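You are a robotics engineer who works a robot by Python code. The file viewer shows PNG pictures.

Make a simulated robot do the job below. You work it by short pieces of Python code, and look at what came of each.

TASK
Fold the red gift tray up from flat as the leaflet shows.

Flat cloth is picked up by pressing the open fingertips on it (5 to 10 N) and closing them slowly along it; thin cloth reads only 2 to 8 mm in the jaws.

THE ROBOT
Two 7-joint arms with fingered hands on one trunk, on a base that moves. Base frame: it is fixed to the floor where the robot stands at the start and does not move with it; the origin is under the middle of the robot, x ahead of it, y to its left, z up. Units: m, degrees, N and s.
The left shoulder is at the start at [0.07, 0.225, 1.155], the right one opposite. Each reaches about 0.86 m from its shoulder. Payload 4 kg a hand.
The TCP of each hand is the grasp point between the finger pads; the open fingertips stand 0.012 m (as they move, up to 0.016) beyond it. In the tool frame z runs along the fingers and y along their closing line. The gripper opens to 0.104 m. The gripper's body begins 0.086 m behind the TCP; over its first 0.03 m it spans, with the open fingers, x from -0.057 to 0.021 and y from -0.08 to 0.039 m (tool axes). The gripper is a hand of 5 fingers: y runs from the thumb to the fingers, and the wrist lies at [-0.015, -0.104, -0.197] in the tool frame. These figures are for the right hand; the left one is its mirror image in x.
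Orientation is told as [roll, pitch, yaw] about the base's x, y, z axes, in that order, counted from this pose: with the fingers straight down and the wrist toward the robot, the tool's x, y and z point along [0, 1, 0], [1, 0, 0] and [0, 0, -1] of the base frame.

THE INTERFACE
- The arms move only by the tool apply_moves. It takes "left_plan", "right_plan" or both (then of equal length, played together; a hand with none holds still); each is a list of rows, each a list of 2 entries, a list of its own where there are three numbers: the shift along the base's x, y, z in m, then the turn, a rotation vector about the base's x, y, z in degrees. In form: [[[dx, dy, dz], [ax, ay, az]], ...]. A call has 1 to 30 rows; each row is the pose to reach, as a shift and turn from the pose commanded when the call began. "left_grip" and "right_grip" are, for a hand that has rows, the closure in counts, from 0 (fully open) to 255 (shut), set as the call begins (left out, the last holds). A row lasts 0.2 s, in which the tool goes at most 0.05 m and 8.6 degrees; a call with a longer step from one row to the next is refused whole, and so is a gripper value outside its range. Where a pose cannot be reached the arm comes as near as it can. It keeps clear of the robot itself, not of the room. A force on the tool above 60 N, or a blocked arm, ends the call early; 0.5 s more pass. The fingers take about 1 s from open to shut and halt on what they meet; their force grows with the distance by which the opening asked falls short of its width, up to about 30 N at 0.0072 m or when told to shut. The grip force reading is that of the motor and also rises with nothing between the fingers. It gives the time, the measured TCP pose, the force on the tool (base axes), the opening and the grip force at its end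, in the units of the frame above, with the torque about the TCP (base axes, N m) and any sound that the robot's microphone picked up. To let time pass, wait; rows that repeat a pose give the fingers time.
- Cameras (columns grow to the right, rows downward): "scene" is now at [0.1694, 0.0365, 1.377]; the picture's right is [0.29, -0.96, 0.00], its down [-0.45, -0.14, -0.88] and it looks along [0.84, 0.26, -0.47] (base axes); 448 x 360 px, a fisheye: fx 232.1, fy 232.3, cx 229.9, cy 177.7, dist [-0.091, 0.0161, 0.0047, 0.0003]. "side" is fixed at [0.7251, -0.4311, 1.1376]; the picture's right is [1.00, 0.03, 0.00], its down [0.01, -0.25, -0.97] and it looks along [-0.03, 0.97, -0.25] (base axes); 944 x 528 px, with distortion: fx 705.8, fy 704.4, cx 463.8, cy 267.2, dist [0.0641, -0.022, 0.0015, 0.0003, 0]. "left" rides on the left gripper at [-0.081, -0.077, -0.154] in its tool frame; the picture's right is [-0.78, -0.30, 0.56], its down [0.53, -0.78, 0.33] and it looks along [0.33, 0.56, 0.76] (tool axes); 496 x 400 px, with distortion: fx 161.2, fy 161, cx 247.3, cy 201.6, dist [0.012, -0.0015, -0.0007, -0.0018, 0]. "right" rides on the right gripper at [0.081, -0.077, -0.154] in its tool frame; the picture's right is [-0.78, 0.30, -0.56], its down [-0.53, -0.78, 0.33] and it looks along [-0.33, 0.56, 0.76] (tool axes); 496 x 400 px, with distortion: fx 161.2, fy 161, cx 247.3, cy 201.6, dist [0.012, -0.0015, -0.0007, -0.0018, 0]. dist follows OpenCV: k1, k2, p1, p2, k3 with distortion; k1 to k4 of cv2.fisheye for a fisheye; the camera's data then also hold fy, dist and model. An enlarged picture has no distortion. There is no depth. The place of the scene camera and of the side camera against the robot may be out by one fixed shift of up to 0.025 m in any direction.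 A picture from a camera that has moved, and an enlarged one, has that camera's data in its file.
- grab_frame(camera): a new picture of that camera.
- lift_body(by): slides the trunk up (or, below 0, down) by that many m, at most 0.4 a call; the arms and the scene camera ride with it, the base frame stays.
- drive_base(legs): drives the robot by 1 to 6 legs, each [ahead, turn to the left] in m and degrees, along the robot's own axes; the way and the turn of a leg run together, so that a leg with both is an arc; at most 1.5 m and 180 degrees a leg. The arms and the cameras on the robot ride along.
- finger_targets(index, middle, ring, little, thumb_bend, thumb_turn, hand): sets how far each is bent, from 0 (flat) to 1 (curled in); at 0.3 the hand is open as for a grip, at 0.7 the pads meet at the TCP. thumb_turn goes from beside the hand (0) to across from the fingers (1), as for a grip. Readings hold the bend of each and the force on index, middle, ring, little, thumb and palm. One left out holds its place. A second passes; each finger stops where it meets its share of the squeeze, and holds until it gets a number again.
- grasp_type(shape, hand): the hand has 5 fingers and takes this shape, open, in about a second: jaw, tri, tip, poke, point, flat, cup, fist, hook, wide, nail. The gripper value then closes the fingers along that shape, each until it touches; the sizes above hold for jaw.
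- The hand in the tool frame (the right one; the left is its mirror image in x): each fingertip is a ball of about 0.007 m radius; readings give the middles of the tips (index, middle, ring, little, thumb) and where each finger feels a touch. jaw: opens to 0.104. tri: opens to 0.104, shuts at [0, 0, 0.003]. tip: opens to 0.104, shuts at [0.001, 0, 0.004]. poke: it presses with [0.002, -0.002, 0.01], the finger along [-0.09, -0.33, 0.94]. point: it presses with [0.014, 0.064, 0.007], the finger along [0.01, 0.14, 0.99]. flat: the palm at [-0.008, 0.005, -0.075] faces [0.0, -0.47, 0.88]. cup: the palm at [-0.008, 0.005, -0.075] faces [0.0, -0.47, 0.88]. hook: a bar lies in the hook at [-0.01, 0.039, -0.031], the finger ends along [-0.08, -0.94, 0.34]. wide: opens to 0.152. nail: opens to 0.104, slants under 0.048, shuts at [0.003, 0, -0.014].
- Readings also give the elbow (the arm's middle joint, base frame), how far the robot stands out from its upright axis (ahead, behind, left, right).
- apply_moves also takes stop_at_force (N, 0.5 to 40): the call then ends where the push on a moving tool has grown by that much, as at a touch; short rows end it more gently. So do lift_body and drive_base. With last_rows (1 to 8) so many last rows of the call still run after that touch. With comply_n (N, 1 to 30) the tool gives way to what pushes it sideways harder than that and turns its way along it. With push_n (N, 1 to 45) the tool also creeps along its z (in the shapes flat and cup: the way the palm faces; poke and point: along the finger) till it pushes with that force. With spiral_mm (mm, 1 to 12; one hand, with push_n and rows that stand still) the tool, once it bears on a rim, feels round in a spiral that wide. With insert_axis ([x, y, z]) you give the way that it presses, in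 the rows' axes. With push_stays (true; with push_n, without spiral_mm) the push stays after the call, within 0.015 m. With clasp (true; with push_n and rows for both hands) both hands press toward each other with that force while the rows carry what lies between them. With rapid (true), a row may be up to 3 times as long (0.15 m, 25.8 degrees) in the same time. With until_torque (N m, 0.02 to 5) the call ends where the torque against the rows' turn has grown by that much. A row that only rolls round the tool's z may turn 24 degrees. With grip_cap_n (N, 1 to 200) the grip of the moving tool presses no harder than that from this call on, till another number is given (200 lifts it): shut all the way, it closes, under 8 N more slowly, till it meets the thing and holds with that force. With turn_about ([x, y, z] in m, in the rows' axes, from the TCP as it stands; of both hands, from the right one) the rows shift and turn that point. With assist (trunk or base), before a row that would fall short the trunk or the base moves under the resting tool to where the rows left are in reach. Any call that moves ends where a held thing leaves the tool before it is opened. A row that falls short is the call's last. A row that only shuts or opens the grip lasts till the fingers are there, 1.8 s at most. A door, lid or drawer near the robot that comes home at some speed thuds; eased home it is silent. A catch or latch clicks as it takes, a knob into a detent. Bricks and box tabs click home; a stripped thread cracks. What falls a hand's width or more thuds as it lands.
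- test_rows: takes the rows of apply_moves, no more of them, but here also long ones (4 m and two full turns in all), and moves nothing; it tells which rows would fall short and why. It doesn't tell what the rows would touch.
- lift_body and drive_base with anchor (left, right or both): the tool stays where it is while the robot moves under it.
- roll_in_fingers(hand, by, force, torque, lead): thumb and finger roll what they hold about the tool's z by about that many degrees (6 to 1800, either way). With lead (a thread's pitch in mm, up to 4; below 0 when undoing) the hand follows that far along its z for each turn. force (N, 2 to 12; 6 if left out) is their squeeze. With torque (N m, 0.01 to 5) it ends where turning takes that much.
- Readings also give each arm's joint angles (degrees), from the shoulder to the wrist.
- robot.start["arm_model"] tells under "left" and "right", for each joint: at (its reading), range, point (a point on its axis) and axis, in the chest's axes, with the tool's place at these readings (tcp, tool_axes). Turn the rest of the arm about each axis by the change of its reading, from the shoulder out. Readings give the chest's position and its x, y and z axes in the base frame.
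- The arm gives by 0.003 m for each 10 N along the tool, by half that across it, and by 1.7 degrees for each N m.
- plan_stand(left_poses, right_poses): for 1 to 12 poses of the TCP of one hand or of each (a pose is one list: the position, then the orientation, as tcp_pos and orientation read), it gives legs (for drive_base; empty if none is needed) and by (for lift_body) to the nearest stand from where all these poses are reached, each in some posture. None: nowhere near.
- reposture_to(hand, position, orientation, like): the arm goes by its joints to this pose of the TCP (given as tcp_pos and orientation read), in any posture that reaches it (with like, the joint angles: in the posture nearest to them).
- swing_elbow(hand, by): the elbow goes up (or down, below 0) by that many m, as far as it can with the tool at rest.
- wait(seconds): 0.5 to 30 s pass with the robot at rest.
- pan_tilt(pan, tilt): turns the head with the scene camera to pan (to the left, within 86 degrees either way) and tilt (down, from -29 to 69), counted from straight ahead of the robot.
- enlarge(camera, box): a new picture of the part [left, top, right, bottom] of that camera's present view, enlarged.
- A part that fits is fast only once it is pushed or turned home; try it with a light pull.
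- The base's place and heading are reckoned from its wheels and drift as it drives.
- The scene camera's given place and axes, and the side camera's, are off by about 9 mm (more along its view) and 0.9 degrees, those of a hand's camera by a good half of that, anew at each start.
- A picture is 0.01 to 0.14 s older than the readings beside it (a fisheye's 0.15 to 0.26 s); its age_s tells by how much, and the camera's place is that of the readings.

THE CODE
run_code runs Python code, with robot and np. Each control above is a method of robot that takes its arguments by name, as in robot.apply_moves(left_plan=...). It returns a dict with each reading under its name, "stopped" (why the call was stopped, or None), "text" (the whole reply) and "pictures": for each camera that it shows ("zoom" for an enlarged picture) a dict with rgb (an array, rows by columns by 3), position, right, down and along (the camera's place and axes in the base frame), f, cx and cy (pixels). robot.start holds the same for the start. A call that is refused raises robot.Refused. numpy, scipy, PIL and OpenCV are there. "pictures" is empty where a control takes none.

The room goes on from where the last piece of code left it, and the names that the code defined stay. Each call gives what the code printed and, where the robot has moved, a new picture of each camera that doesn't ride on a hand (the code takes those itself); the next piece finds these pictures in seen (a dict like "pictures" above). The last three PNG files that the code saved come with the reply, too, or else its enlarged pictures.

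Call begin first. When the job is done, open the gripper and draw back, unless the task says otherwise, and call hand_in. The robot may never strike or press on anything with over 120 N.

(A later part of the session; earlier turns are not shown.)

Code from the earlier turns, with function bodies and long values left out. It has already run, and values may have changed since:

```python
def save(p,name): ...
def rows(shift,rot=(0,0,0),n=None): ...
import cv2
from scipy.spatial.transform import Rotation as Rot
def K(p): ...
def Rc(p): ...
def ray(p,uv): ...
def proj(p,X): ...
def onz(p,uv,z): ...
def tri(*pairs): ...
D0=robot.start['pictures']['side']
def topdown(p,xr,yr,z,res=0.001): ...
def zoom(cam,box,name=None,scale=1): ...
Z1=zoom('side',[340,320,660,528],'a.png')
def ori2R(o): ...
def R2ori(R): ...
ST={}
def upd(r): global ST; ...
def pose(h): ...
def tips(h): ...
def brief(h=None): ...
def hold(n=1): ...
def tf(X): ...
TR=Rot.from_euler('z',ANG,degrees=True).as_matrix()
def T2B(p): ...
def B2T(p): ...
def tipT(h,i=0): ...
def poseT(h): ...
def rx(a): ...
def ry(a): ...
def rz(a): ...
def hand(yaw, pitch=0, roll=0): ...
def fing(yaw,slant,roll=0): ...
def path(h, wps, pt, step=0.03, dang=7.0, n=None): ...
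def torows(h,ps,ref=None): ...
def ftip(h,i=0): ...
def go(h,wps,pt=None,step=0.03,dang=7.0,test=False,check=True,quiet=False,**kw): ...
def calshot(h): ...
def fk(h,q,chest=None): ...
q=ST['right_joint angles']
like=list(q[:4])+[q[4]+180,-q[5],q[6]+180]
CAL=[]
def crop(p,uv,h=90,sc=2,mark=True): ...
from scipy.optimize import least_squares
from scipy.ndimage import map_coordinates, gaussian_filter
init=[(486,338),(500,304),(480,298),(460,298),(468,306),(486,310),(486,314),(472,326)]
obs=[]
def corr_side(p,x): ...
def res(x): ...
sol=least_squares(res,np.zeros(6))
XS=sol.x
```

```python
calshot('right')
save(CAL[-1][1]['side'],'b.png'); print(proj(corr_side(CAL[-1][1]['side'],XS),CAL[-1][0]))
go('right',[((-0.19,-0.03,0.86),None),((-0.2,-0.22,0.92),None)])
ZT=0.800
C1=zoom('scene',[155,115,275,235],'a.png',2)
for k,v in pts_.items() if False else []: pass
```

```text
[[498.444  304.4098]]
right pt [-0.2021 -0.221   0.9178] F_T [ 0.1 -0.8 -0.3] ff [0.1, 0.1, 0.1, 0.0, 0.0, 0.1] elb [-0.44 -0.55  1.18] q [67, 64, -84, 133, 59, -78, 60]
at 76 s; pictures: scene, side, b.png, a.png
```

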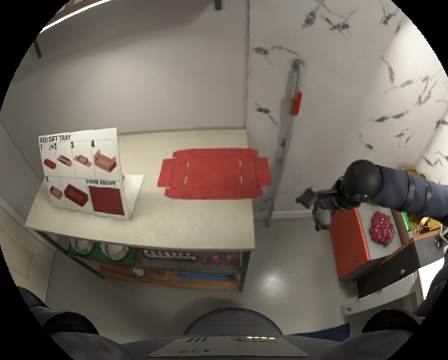

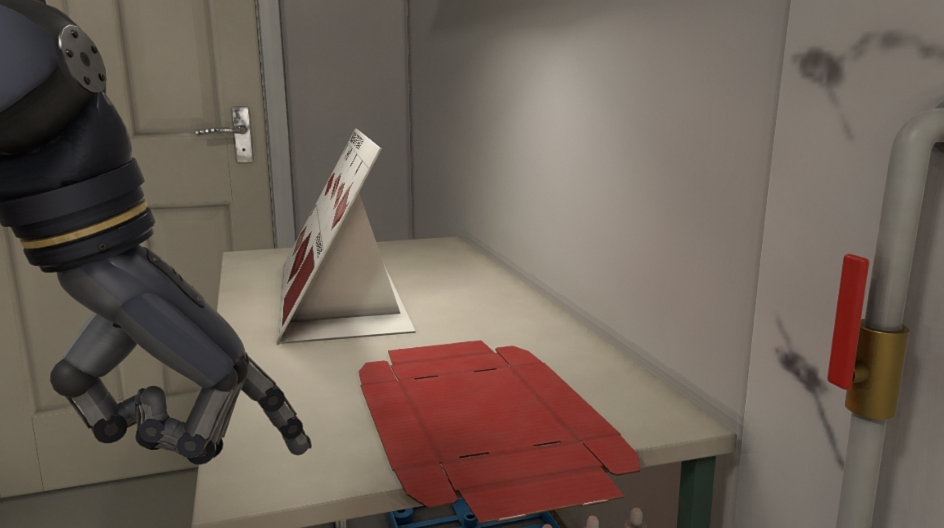

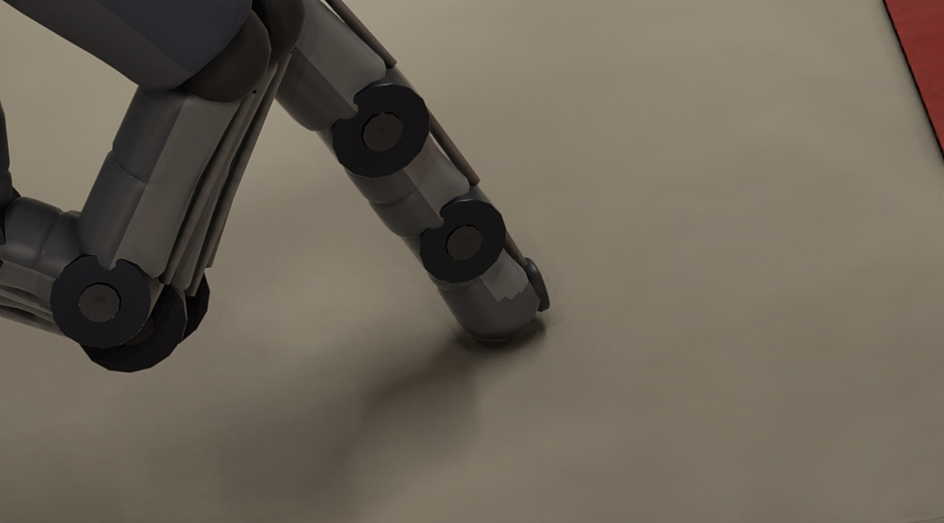

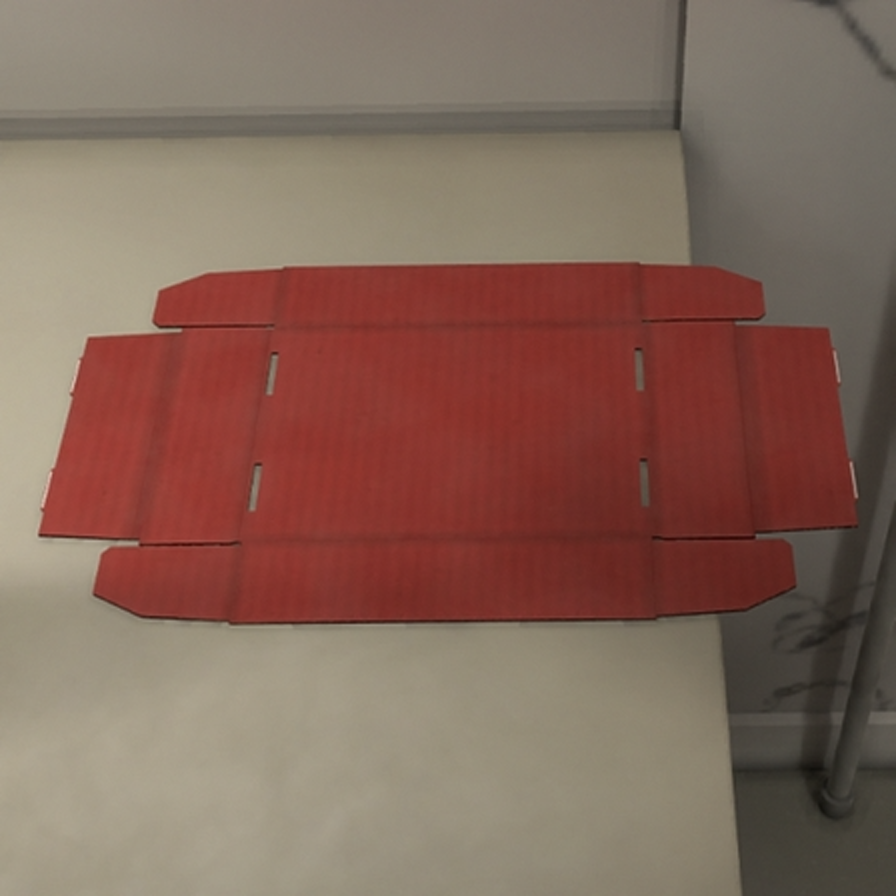

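```python
def corr_scene(p,x):
    q=dict(p); B=Rc(SREF).T if False else None
    R=Rot.from_rotvec(x[3:6]).as_matrix()
    q['position']=np.array(p['position'])+x[:3]
    for k in ['right','down','along']: q[k]=R@np.array(p[k])
    return q
sc_pts={'wallN_L':(230,622),'wallN_R':(657,617),'wallF_L':(284,267),'wallF_R':(639,262),'flapL_N':(39,534),'flapL_F':(88,338),'flapR_N':(859,525),'flapR_F':(829,328),
'baseNR':(654,537),'baseFR':(642,322),'baseFL':(274,326),'baseNL':(238,542),'earFR_tip':(762,283),'earNR_tip':(796,585),'earNL_tip':(93,591)}
sc_pts={k:((np.array(v)+0.5)/2-0.5) for k,v in sc_pts.items()}
obs2=obs+[(497,299)]
sct={0:(192,203),1:(212,183),2:(214,195)}
def res(x):
    r=[(proj(corr_side(d['side'],x[:6]),X)[0]-np.array(o))/5 for (X,d),o in zip(CAL,obs2)]
    for k,uv in sc_pts.items():
        X=onz(corr_side(Z1,x[:6]),pts_side[k],0.802)
        r.append((proj(corr_scene(C1,x[6:]),X)[0]-uv)/1.0)
    for i,uv in sct.items():
        r.append((proj(corr_scene(CAL[i][1]['scene'],x[6:]),CAL[i][0])[0]-np.array(uv))/3)
    return np.r_[np.concatenate(r),x[:3]/0.02,x[3:6]/0.02,x[6:9]/0.02,x[9:]/0.02]
pts_side={'baseNL':(215,152),'baseFL':(499,117),'baseNR':(323,361),'baseFR':(676,305),
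'wallN_L':(120,166),'wallN_R':(202,378),'wallF_L':(584,108),'wallF_R':(776,288),
'flapL_N':(189,77),'flapL_F':(426,52),'flapR_N':(420,508),'flapR_F':(782,441),
'creaseR_N':(369,429),'creaseR_F':(727,367),'creaseL_N':(200,113),'creaseL_F':(460,84),
'earNR_in':(364,451),'earNR_tip':(291,470),'earNR_ch':(237,436),'earFR_in':(752,385),'earFR_tip':(823,377),'earFR_ch':(820,340),
'earNL_in':(182,103),'earNL_tip':(134,107),'earNL_ch':(115,130),
'slotR1a':(370,346),'slotR1b':(444,336),'slotR2a':(555,317),'slotR2b':(626,307),'slotL1a':(256,149),'slotL1b':(316,143)}
sol=least_squares(res,np.r_[XS,np.zeros(6)]); XS=sol.x[:6]; XC=sol.x[6:]; print(XS,XC); print(np.round(sol.fun,1))
def cs(p): return corr_side(p,XS)
def cc(p): return corr_scene(p,XC)
P={k:B2T(onz(cs(Z1),v,0.802)) for k,v in pts_side.items()}
c0=np.mean([P[k] for k in ['wallN_L','wallN_R','wallF_L','wallF_R','flapL_N','flapL_F','flapR_N','flapR_F']],axis=0)
e=P['flapL_N']+P['flapL_F']-P['flapR_N']-P['flapR_F']; a0=np.degrees(np.arctan2(-e[0],e[1])); print(c0,a0)
for k,v in P.items():
    s=(B2T(onz(cc(C1),sc_pts[k],0.802))-c0)@rz(a0) if k in sc_pts else ''
    print(k,(v-c0)@rz(a0),s)
print('table edge',B2T(onz(cs(Z1),[(0,459),(228,428),(813,327),(943,309)],0.8)))
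print('table edge',B2T(onz(cc(C1),np.array([(681,135),(690,260),(720,620),(742,890)])/2,0.8)))
print('front',B2T(onz(cs(D0),[(222,252),(193,528),(277,343),(415,330)],0.8)))
```

```text
[-0.0008 -0.0143  0.0116  0.0021  0.0027 -0.0043] [-0.0056 -0.0096  0.0108  0.0114  0.0271 -0.0109]
[ 1.4  0.1 -0.5 -0.4 -1.7  0.7  0.   1.1  0.5 -0.  -0.1  0.5  0.2 -0.4
 -0.  -1.7 -0.4  0.4  1.7  0.  -0.7  0.1  0.3  0.1  0.7  0.4 -1.3  0.
  0.5 -0.5 -1.  -0.1 -0.3  0.1  0.5  0.5  1.4 -0.6 -0.8  0.   0.9  0.3
 -0.2 -0.2 -0.3  0.  -1.2  0.5  0.7 -0.2 -0.9 -1.3 -0.3  0.3 -0.  -0.7
  0.6  0.1  0.1 -0.2 -0.3 -0.5  0.5  0.6  1.4 -0.5]
[0.0084 0.0222 0.802 ] -0.42687079938574696
baseNL [-0.0721  0.0998  0.    ] [-0.0717  0.1007  0.    ]
baseFL [0.0723 0.1006 0.    ] [0.0725 0.0998 0.    ]
baseNR [-0.072  -0.1008  0.    ] [-0.0713 -0.1003  0.    ]
baseFR [ 0.0727 -0.1001  0.    ] [ 0.0719 -0.0986  0.    ]
wallN_L [-0.1179  0.0969  0.    ] [-0.1178  0.0985  0.    ]
wallN_R [-0.1175 -0.0995  0.    ] [-0.1173 -0.1001  0.    ]
wallF_L [0.1175 0.0991 0.    ] [0.1178 0.0995 0.    ]
wallF_R [ 0.1174 -0.0991  0.    ] [ 0.118  -0.0983  0.    ]
flapL_N [-0.0657  0.2     0.    ] [-0.0656  0.1988  0.    ]
flapL_F [0.066  0.1989 0.    ] [0.0653 0.1994 0.    ]
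flapR_N [-0.0654 -0.1984  0.    ] [-0.0655 -0.1994  0.    ]
flapR_F [ 0.0656 -0.1979  0.    ] [ 0.0657 -0.1983  0.    ]
creaseR_N [-0.0683 -0.1495  0.    ] 
creaseR_F [ 0.0702 -0.1484  0.    ] 
creaseL_N [-0.0697  0.1495  0.    ] 
creaseL_F [0.0683 0.1485 0.    ] 
earNR_in [-0.0737 -0.162   0.    ] 
earNR_tip [-0.1002 -0.1657  0.    ] [-0.1002 -0.166   0.    ]
earNR_ch [-0.1133 -0.1405  0.    ] 
earFR_in [ 0.073  -0.1624  0.    ] 
earFR_tip [ 0.1005 -0.1649  0.    ] [ 0.1003 -0.1651  0.    ]
earFR_ch [ 0.1132 -0.1409  0.    ] 
earNL_in [-0.0759  0.1652  0.    ] 
earNL_tip [-0.1002  0.167   0.    ] [-0.0995  0.166   0.    ]
earNL_ch [-0.1138  0.1403  0.    ] 
slotR1a [-0.0521 -0.0954  0.    ] 
slotR1b [-0.0229 -0.0964  0.    ] 
slotR2a [ 0.0233 -0.0951  0.    ] 
slotR2b [ 0.0531 -0.0958  0.    ] 
slotL1a [-0.0526  0.0975  0.    ] 
slotL1b [-0.0233  0.096   0.    ] 
table edge [[-0.1855 -0.1039  0.8   ]
 [-0.1072 -0.1084  0.8   ]
 [ 0.1251 -0.1068  0.8   ]
 [ 0.1815 -0.1095  0.8   ]]
table edge [[ 0.2353 -0.1063  0.8   ]
 [ 0.1282 -0.1057  0.8   ]
 [-0.1108 -0.1065  0.8   ]
 [-0.2435 -0.1067  0.8   ]]
front [[-0.2799  0.9011  0.8   ]
 [-0.2797 -0.1094  0.8   ]
 [-0.1958  0.3018  0.8   ]
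 [-0.0017  0.2951  0.8   ]]
at 76 s; pictures: none, as the robot has not moved
```

```python
def side(box,name,scale=1): return cs(zoom('side',box,name,scale))
def scene(box,name,scale=2): return cc(zoom('scene',box,name,scale))
O3=np.zeros(3)
print(poseT('left')[0])
ok=go('left',[((-0.36,0.32,1.05),hand(0)),((-0.2,0.10,0.98),hand(-40)),((0.0,0.04,0.88),hand(-60))],pt=O3)
print(B2T(tips('left')))
```

```text
[-0.4981  0.6034  1.0834]
TEST left hand would fall short: row 7, 8, 9, 10, 11, 12, 13, 14, 15, 16, 17, 18, 19, 20, 21, 22, 23 (row 7: joint 4 at its end (1 is at the shoulder); short by 0.021 m and 4.0 degrees; another posture of the arm reaches the last pose; with assist the robot looks for a place from which the rows are in reach)
[[-0.464   0.6512  1.08  ]
 [-0.4786  0.6592  1.0789]
 [-0.4925  0.669   1.0832]
 [-0.5074  0.6745  1.1019]
 [-0.5274  0.5521  1.0807]]
at 76 s; pictures: scene, side
```

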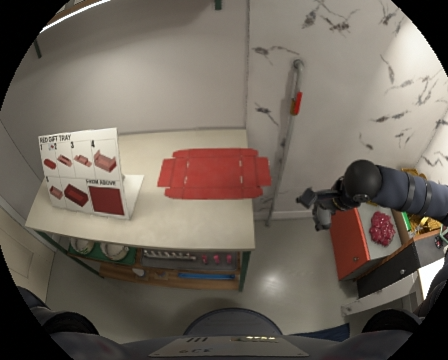

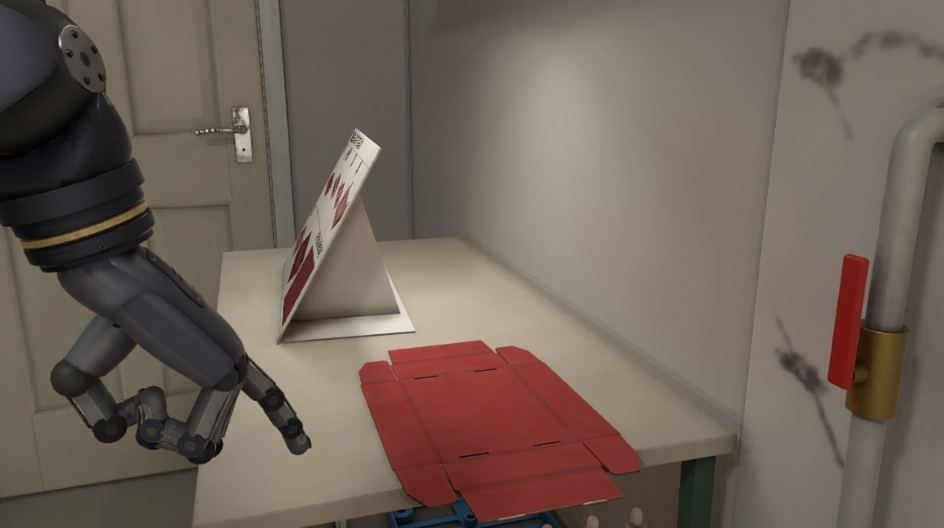

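```python
ok=go('left',[((-0.30,0.42,1.02),hand(15)),((-0.2,0.16,0.98),hand(-25)),((-0.005,0.03,0.87),hand(-55))],pt=O3)
print(B2T(tips('left')))
```

```text
left pt [-0.0058  0.0313  0.8714] F_T [ 0.  -0.9  0.4] ff [0.0, 0.0, 0.0, 0.0, 0.0, 0.1] elb [-0.33  0.26  1.05] q [53, 15, -46, 60, 61, -62, -29]
[[ 0.0228 -0.0199  0.8682]
 [ 0.0363 -0.0101  0.8671]
 [ 0.051  -0.0017  0.8714]
 [ 0.0624  0.0095  0.89  ]
 [-0.0399  0.0797  0.8685]]
at 83 s; pictures: scene, side
```

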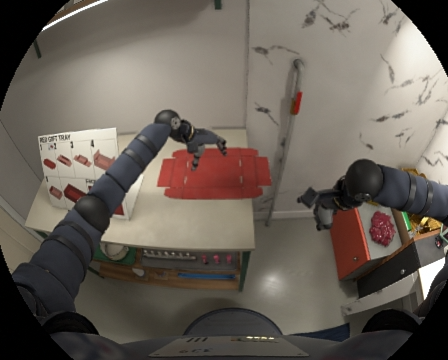

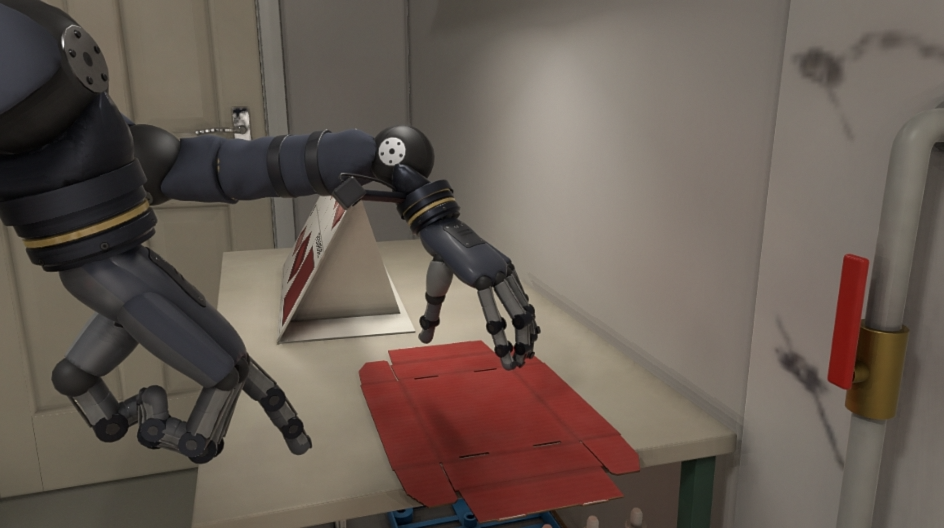

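```python
go('left',[((-0.005,0.03,0.822),None)],pt=O3)
go('left',[((-0.005,0.03,0.802),None)],pt=O3,step=0.001,stop_at_force=4)
upd(robot.wait(seconds=0.6)); brief('left')
```

```text
left pt [-0.0038  0.0279  0.8212] F_T [-0.   0.2 -0.4] ff [0.0, 0.0, 0.1, 0.1, 0.0, 0.0] elb [-0.33  0.25  1.04] q [50, 12, -46, 53, 61, -57, -35]
left pt [-0.0053  0.0302  0.8135] F_T [-0.2  0.3  0.5] ff [0.0, 0.8, 0.1, 0.0, 0.0, 0.1] elb [-0.34  0.24  1.04] q [49, 12, -46, 53, 61, -55, -36]
STOPPED stopped in row 11 (left hand): the force on the tool changed by as much as was asked; the commanded pose now lies on the row's line, as far along as the tool got
left [0.7053, 0.2747, 0.8138] [-0.2, -0.4, -36.4] F [-0.1, 1.2, 0.7] ff [0.0, 0.9, 0.0, 0.0, 0.0, 0.1] op 0.1035
  > left_touch: [-, [0.0103, 0.0621, 0.0117], -, -, -]
at 87 s; pictures: scene, side
```

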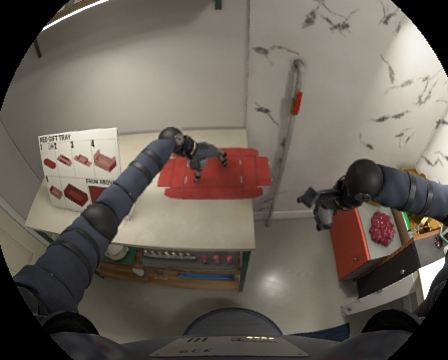

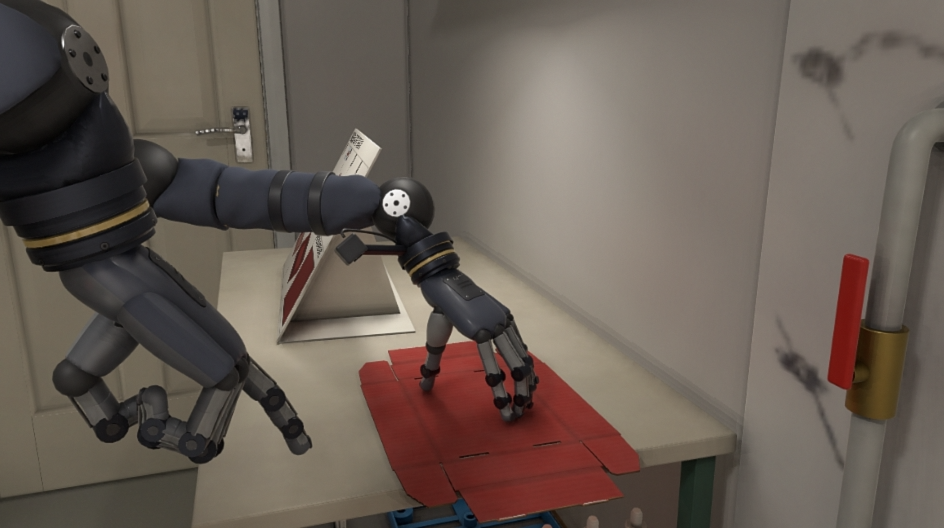

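```python
def rel(h,d,rot=(0,0,0),n=None,**kw):
    upd(robot.apply_moves(**{h+'_plan':rows(TR@np.array(d,float),TR@np.array(rot,float),n)},**kw))
    p,R=poseT(h); print(h,'tcp',np.round(p,4),'F_T',np.round(np.array(ST[h+'_wrist_force'])@TR,1),'ff',ST[h+'_finger forces'],'elb',np.round(B2T(ST[h+'_elbow']),2))
    if ST['stopped']: print('STOPPED',ST['stopped'])
    for l in ST['text'].split('\n'):
        if any(w in l for w in ['reach','sound','click','heard','short','micro']): print('  >',l)
rel('left',[0,0,0],n=5,push_n=6)
rel('left',[-0.04,-0.017,0],n=8,push_n=6)
```

```text
left tcp [-0.005   0.0298  0.8134] F_T [-1.   2.1  5.5] ff [0.0, 6.1, 0.0, 0.0, 0.0, 0.0] elb [-0.34  0.25  1.04]
left tcp [-0.0422  0.0111  0.8119] F_T [1.1 1.8 7.5] ff [0.0, 6.9, 0.0, 0.1, 0.5, 0.1] elb [-0.36  0.26  1.01]
at 90 s; pictures: scene, side
```

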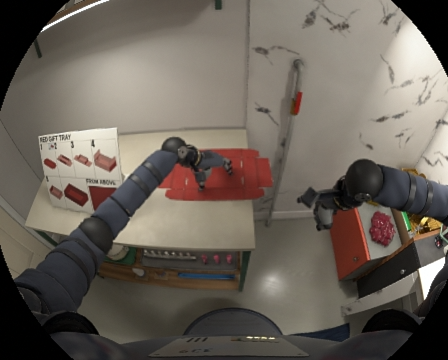

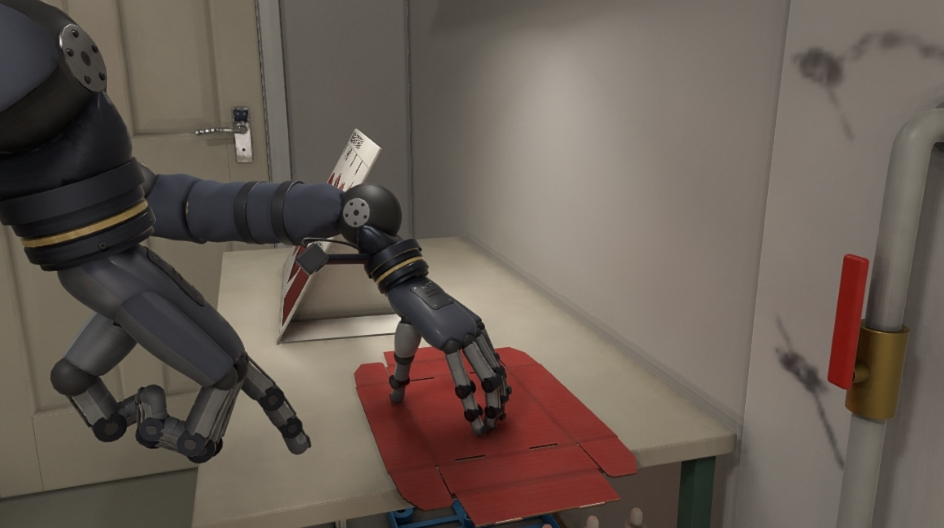

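```python
rel('left',[0,0,0.05])
def stretch(h,**kw):
    upd(robot.grasp_type(shape='poke',hand=h))
    for i in range(4):
        upd(robot.finger_targets(index=0,hand=h,**kw))
        if ST[h+'_bend'][0]<0.02: break
    print(ST[h+'_bend'],ST[h+'_fingertips'])
stretch('left')
go('left',[((0.0,0.02,0.85),fing(-55,55)),((0.0,0.02,0.818),None)])
go('left',[((0.0,0.02,0.80),None)],step=0.001,stop_at_force=3)
rel('left',[0,0,0],n=5,push_n=4)
print([l for l in ST['text'].split('\n') if 'touch' in l],ST['left_fingertips'][0],tipT('left'))
```

```text
left tcp [-0.0437  0.012   0.8582] F_T [ 0.4 -0.6  0.3] ff [0.0, 0.0, 0.0, 0.0, 0.1, 0.1] elb [-0.35  0.27  1.03]
[0.0, 0.93, 0.95, 0.96, 1.0, 1.0] [[-0.0118, 0.0973, -0.0261], [0.009, -0.0033, -0.0471], [0.025, -0.0073, -0.0547], [0.0361, -0.0081, -0.061], [-0.0065, -0.0027, -0.0409]]
left pt [0.0006 0.0194 0.8157] F_T [0.4 0.6 0.6] ff [0.0, 0.0, 0.1, 0.1, 0.0, 0.0] elb [-0.34  0.28  1.05] q [51, 19, -50, 61, 56, -73, -28]
left pt [-0.0004  0.02    0.8085] F_T [ 0.4 -0.4  1.4] ff [2.4, 0.0, 0.1, 0.0, 0.0, 0.0] elb [-0.34  0.28  1.04] q [50, 19, -50, 59, 56, -71, -29]
STOPPED stopped in row 13 (left hand): the force on the tool changed by as much as was asked; the commanded pose now lies on the row's line, as far along as the tool got
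left tcp [-0.0492  0.1103  0.8097] F_T [ 0.8 -0.2  4.4] ff [4.1, 0.0, 0.0, 0.0, 0.0, 0.0] elb [-0.35  0.28  1.05]
['left_touch: [[-0.0119, 0.0975, -0.0219], -, -, -, -]'] [-0.0123, 0.0975, -0.0262] [-0.0011  0.0207  0.8068]
at 104 s; pictures: scene, side
```

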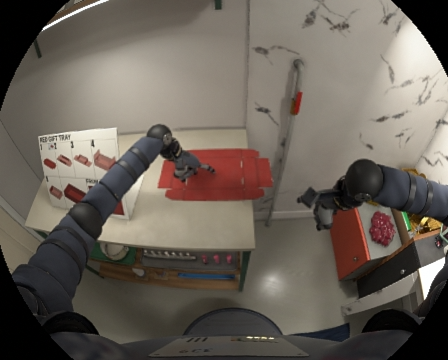

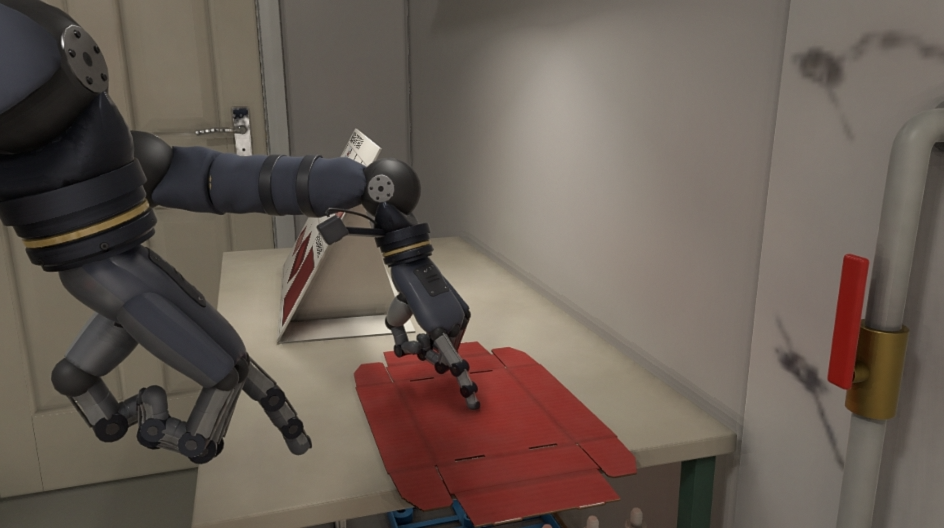

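```python
rel('left',[-0.05,-0.02,0],n=10,push_n=4)
print(tipT('left'))
```

```text
left tcp [-0.0979  0.0893  0.8081] F_T [-0.2 -1.   1.3] ff [1.1, 0.1, 0.0, 0.0, 0.0, 0.0] elb [-0.37  0.3   1.03]
[-0.0486 -0.0054  0.8079]
at 107 s; pictures: scene, side
```

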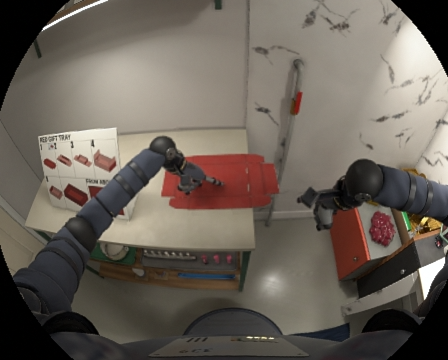

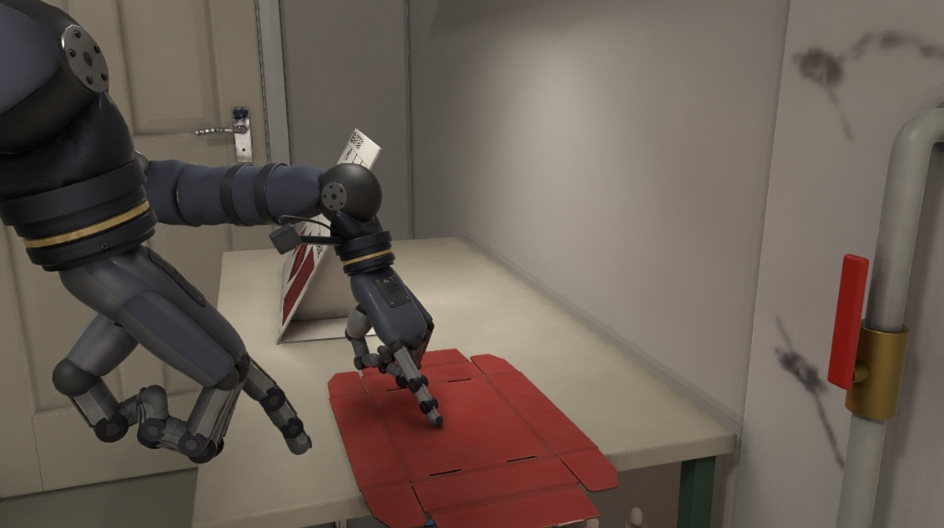

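```python
HW,HL,WH,EL,EH,SP,FL=0.072,0.100,0.0455,0.066,0.047,0.005,0.046
Z0=0.8015
def panels(s):
    # s: dict u,v,a, wN,wF, eNL,eNR,eFL,eFR, EL,ER, fL,fR (degrees)
    g=lambda k:s.get(k,0.0)
    out={}
    out['base']=np.array([[-HW,-HL,0],[HW,-HL,0],[HW,HL,0],[-HW,HL,0]])
    for w,su in (('N',-1),('F',1)):
        t=np.radians(g('w'+w)); o=np.array([su*np.cos(t),0,np.sin(t)]); n=np.array([-su*np.sin(t),0,np.cos(t)]); h=np.array([su*HW,0,0.]); ey=np.array([0,1.,0])
        out['w'+w]=np.array([h-ey*0.099,h+ey*0.099,h+ey*0.099+o*WH,h-ey*0.099+o*WH])
        for e,sv in (('L',1),('R',-1)):
            b=np.radians(g('e'+w+e)); d=sv*ey*np.cos(b)+n*np.sin(b); r=h+sv*ey*0.099
            out['e'+w+e]=np.array([r+d*l+o*m for l,m in [(0,0.001),(0.063,0.002),(0.067,0.005),(0.067,0.0283),(0.0415,0.0413),(0,0.0445)]])
    for e,sv in (('L',1),('R',-1)):
        t=np.radians(g('E'+e)); f=np.radians(g('f'+e)); D=lambda a:np.array([0,sv*np.cos(a),np.sin(a)]); ex=np.array([1.,0,0]); h=np.array([0,sv*HL,0.])
        a=h+D(t)*EH; b=a+D(t+f/2)*SP; c_=b+D(t+f)*(0.099-EH-SP)
        out['E'+e]=np.array([h-ex*0.071,h+ex*0.071,a+ex*0.071,a-ex*0.071])
        out['f'+e]=np.array([a-ex*0.068,a+ex*0.068,b+ex*0.068,c_+ex*0.0656,c_-ex*0.0656,b-ex*0.068])
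    R=rz(g('a')); t=np.array([g('u'),g('v'),Z0])
    return {k:v@R.T+t for k,v in out.items()}
def overlay(p,s,name,scale=1):
    im=p['rgb'].copy()
    if scale!=1: im=cv2.resize(im,None,fx=scale,fy=scale,interpolation=cv2.INTER_CUBIC)
    for k,v in panels(s).items():
        uv=(proj(p,T2B(v))+0.5)*scale-0.5
        cv2.polylines(im,[np.round(uv*16).astype(np.int32)],True,(0,255,255),1,cv2.LINE_AA,4)
    save(im,name)
def redmask(p):
    im=p['rgb'].astype(float); r,g,b=im[...,0],im[...,1],im[...,2]
    red=(r>1.6*g)&(r>45); bg=(~red)&(g>85)
    return red,bg
from scipy.optimize import minimize
def render(p,s):
    m=np.zeros(p['rgb'].shape[:2],np.uint8)
    for k,v in panels(s).items():
        cv2.fillPoly(m,[np.round(proj(p,T2B(v))*16).astype(np.int32)],255,cv2.LINE_AA,4)
    return m/255.
def fit(ps,s,keys):
    ms=[redmask(p) for p in ps]; ws=[(bg*1.0-red*1.0) for red,bg in ms]
    sc=np.array([0.002 if k in 'uv' else (1.0 if k=='a' else 4.0) for k in keys])
    def f(x):
        t=dict(s); t.update({k:s.get(k,0)+x[i]*sc[i] for i,k in enumerate(keys)})
        return sum((render(p,t)*w).sum()*(1400/p['f'])**2 for p,w in zip(ps,ws))
    x=np.zeros(len(keys))
    for st in (3,1):
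        x=minimize(f,x,method='Nelder-Mead',options=dict(initial_simplex=np.vstack([x,x+st*np.eye(len(keys))]),xatol=0.03,fatol=0.5,maxfev=150*len(keys))).x
    t=dict(s); t.update({k:round(float(s.get(k,0)+x[i]*sc[i]),4) for i,k in enumerate(keys)}); return t
TS=dict(u=-0.035,v=-0.005,a=0)
def look(keys=('u','v','a'),sbox=None,cbox=None,ov=True):
    global TS,PS,PC
    ctr=T2B([TS['u'],TS['v'],0.82])
    if sbox is None:
        uv=proj(cs(D0),ctr)[0]; l=int(uv[0]-175); sbox=[l,528-196,l+350,528]
        if uv[1]+100<528: sbox=[l,int(uv[1]-96),l+350,int(uv[1]+100)]
    if cbox is None:
        pc=cc(robot.grab_frame(camera='scene')['pictures']['scene']); uv=proj(pc,ctr)[0]; cbox=[uv[0]-65,uv[1]-65,uv[0]+65,uv[1]+65]
    PS=side(sbox,'a.png'); PC=scene(cbox,'b.png')
    if keys: TS=fit([PS,PC],TS,list(keys))
    print(TS)
    if ov: overlay(PS,TS,'a.png'); overlay(PC,TS,'b.png',2)
look()
```

```text
{'u': -0.0289, 'v': 0.001, 'a': 1.2092}
at 107 s; pictures: a.png, b.png
```

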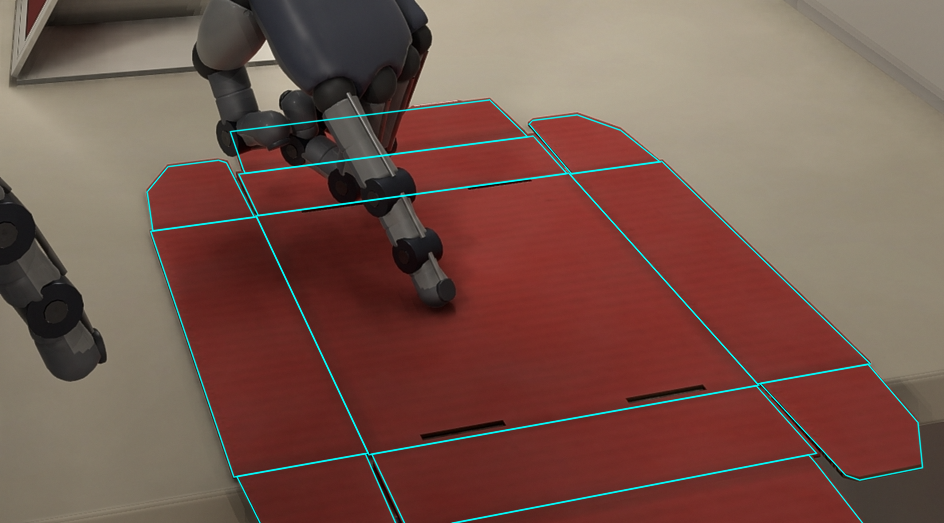

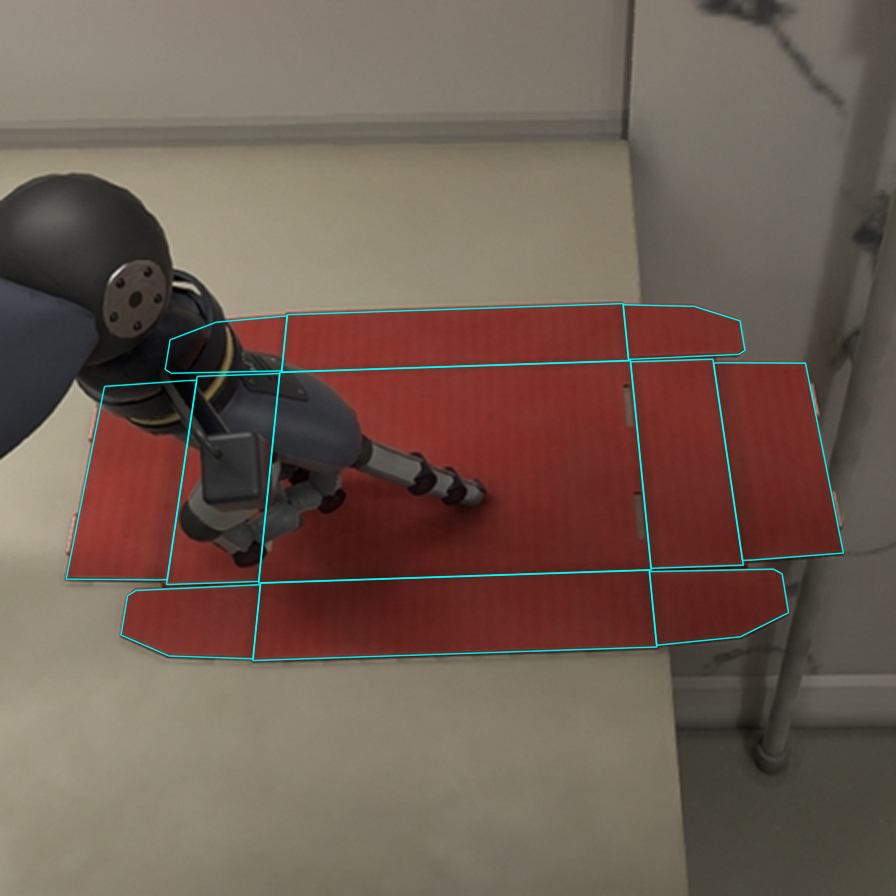

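```python
rel('left',[0,0,0],n=4,push_n=5)
rel('left',[-0.07,-0.03,0],n=24,push_n=5)
TS.update(u=-0.095,v=-0.03); look(); print(tipT('left'))
```

```text
left tcp [-0.0985  0.0896  0.8104] F_T [0.4 0.1 4.6] ff [5.3, 0.0, 0.0, 0.0, 0.0, 0.0] elb [-0.37  0.3   1.03]
left tcp [-0.1701  0.0605  0.8062] F_T [-0.2  0.2  0.8] ff [0.0, 0.0, 0.0, 0.0, 0.0, 0.1] elb [-0.4   0.32  1.  ]
{'u': -0.0986, 'v': -0.0322, 'a': -0.2464}
[-0.1155 -0.0354  0.8088]
at 113 s; pictures: scene, side, a.png, b.png
```

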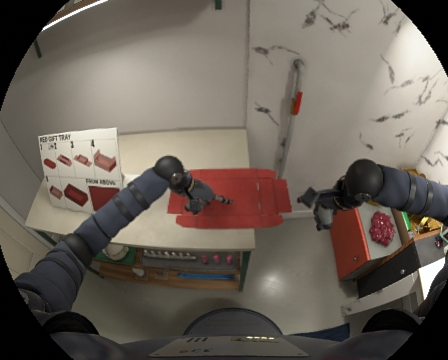

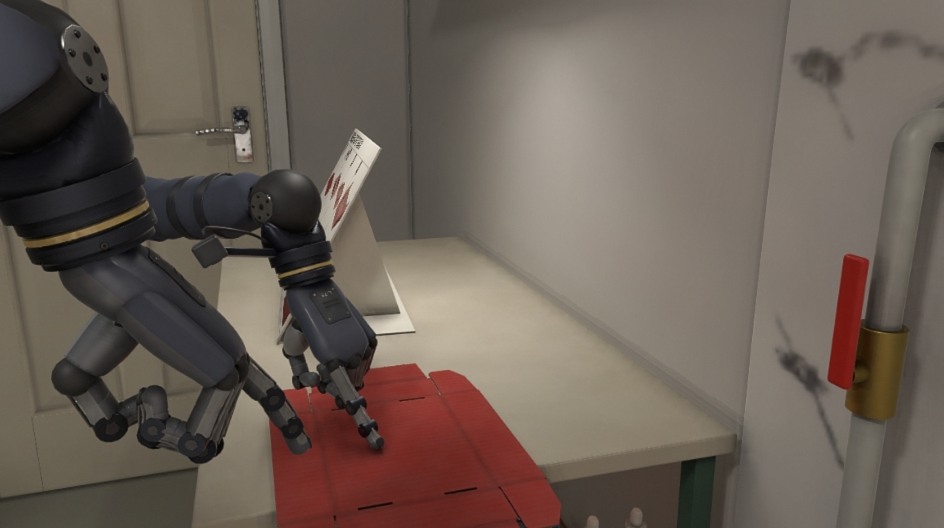

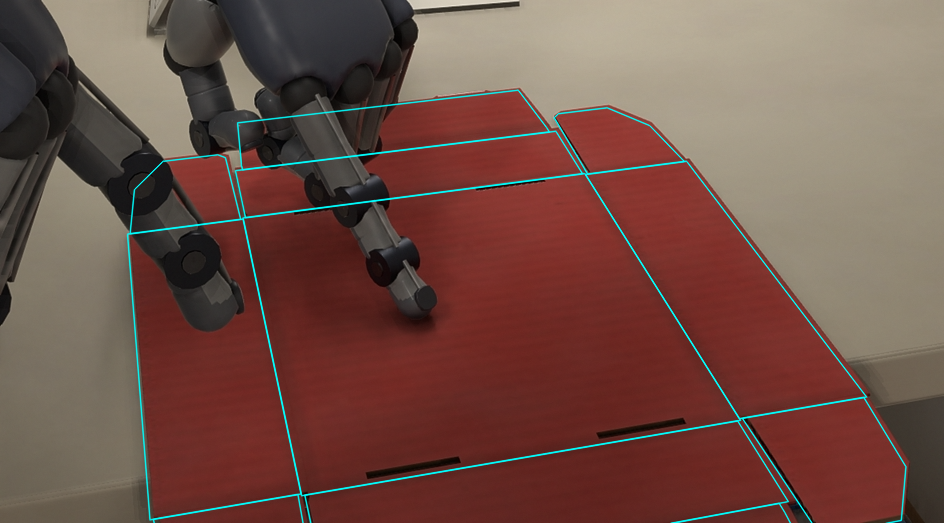

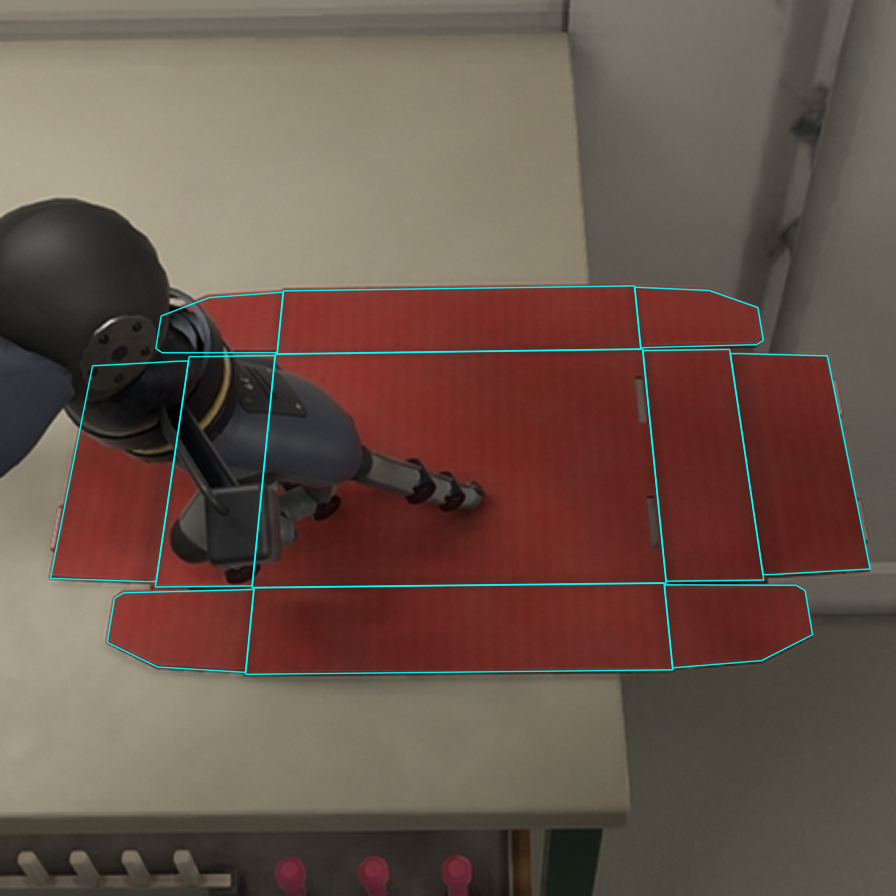

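```python
def intool(p,uv,h,x):
    P_,R=pose(h); o=(np.array(p['position'])-P_)@R; d=ray(p,uv)@R; t=(x-o[0])/d[0]; return np.round(o+t*d,4)
pp=cs(seen['side'])
for nm,uv,x in [('litPIP',(193,446),-0.047),('litDIP',(151,433),-0.045),('litMCP',(222,372),-0.046),('thIP',(109,426),0.0),('thMCP',(68,376),0.012),('iPIP',(272,400),0.002),('iDIP',(290,427),0.004),('tip',(299,444),0.012),('iMCP',(240,366),0.0),('ringPIP',(203,452),-0.03),('midPIP',(210,447),-0.016)]:
    print(nm,intool(pp,uv,'right',x))
rel('left',[0,0,0.02])
go('left',[((-0.10,-0.025,0.83),fing(-90,70)),((-0.10,-0.025,0.814),None)])
go('left',[((-0.10,-0.025,0.80),None)],step=0.001,stop_at_force=3)
rel('left',[0,0,0],n=5,push_n=8,push_stays=True)
print([l for l in ST['text'].split('\n') if 'touch' in l or 'push' in l],ST['left_fingertips'][0],tipT('left'))
```

```text
litPIP [-0.047   0.016  -0.0413]
litDIP [-0.045  -0.0057 -0.0448]
litMCP [-0.046   0.0183 -0.083 ]
thIP [ 0.     -0.0192 -0.0268]
thMCP [ 0.012  -0.0453 -0.0475]
iPIP [ 0.002   0.0657 -0.055 ]
iDIP [ 0.004   0.0834 -0.0386]
tip [ 0.012   0.0963 -0.0248]
iMCP [ 0.      0.0394 -0.0735]
ringPIP [-0.03    0.0267 -0.031 ]
midPIP [-0.016   0.0334 -0.0281]
left tcp [-0.1695  0.0593  0.8248] F_T [ 0.3 -0.4  0.7] ff [0.0, 0.0, 0.0, 0.1, 0.1, 0.0] elb [-0.4   0.32  1.01]
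left pt [-0.1004 -0.0241  0.8168] F_T [-0.3 -0.1  0.4] ff [0.0, 0.1, 0.1, 0.0, 0.0, 0.0] elb [-0.32  0.25  1.07] q [57, 13, -61, 63, 57, -88, -48]
left pt [-0.1    -0.0264  0.8094] F_T [ 0.8 -0.1  4.1] ff [3.2, 0.0, 0.0, 0.0, 0.0, 0.0] elb [-0.32  0.25  1.07] q [57, 12, -61, 62, 57, -87, -49]
STOPPED stopped in row 13 (left hand): the force on the tool changed by as much as was asked; the commanded pose now lies on the row's line, as far along as the tool got
left tcp [-0.0873  0.0726  0.833 ] F_T [1.9 1.5 7.6] ff [7.1, 0.1, 0.0, 0.1, 0.0, 0.0] elb [-0.32  0.25  1.06]
['left_touch: [[-0.0116, 0.1008, -0.0226], -, -, -, -]'] [-0.0117, 0.0979, -0.0277] [-0.0991 -0.0258  0.8071]
at 120 s; pictures: scene, side
```

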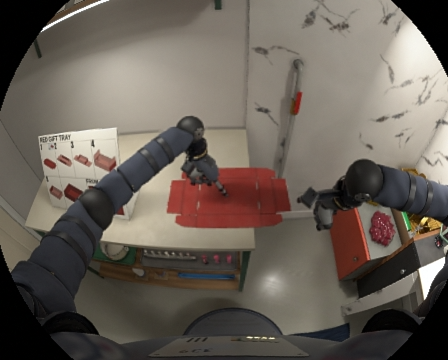

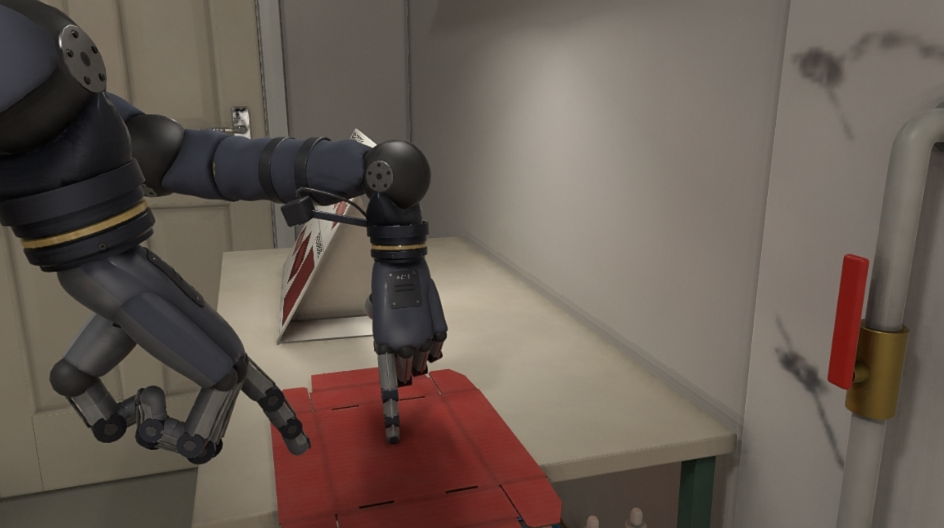

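```python
def L2T(p): return np.array([TS['u'],TS['v'],Z0])+rz(TS['a'])@np.array(p,float)
go('right',[((-0.24,-0.17,0.85),fing(30,22)),((-0.24,-0.15,0.782),None)])
go('right',[((-0.204,-0.1215,0.782),None)],step=0.005,stop_at_force=3)
upd(robot.wait(seconds=0.5)); print(tipT('right')); brief('left')
look(keys=None,ov=False)
```

```text
right pt [-0.2382 -0.1505  0.7818] F_T [-0.2 -1.2  0.4] ff [0.0, 0.0, 0.0, 0.0, 0.0, 0.0] elb [-0.52 -0.53  1.07] q [24, 59, -89, 114, -38, -36, 93]
right pt [-0.2062 -0.1222  0.7819] F_T [ 0.5 -0.1  0.1] ff [0.0, 0.0, 0.0, 0.1, 0.0, 0.0] elb [-0.49 -0.52  1.05] q [30, 53, -91, 111, -30, -37, 89]
[-0.2061 -0.1219  0.7818]
left [0.6149, 0.2874, 0.8339] [-0.2, 30.1, -71.3] F [1.2, -1.7, 9.4] ff [9.5, 0.1, 0.0, 0.1, 0.0, 0.0] op 0.085
  > left_touch: [[-0.0131, 0.0999, -0.0211], -, -, -, -]
{'u': -0.0986, 'v': -0.0322, 'a': -0.2464}
at 127 s; pictures: scene, side, a.png, b.png
```

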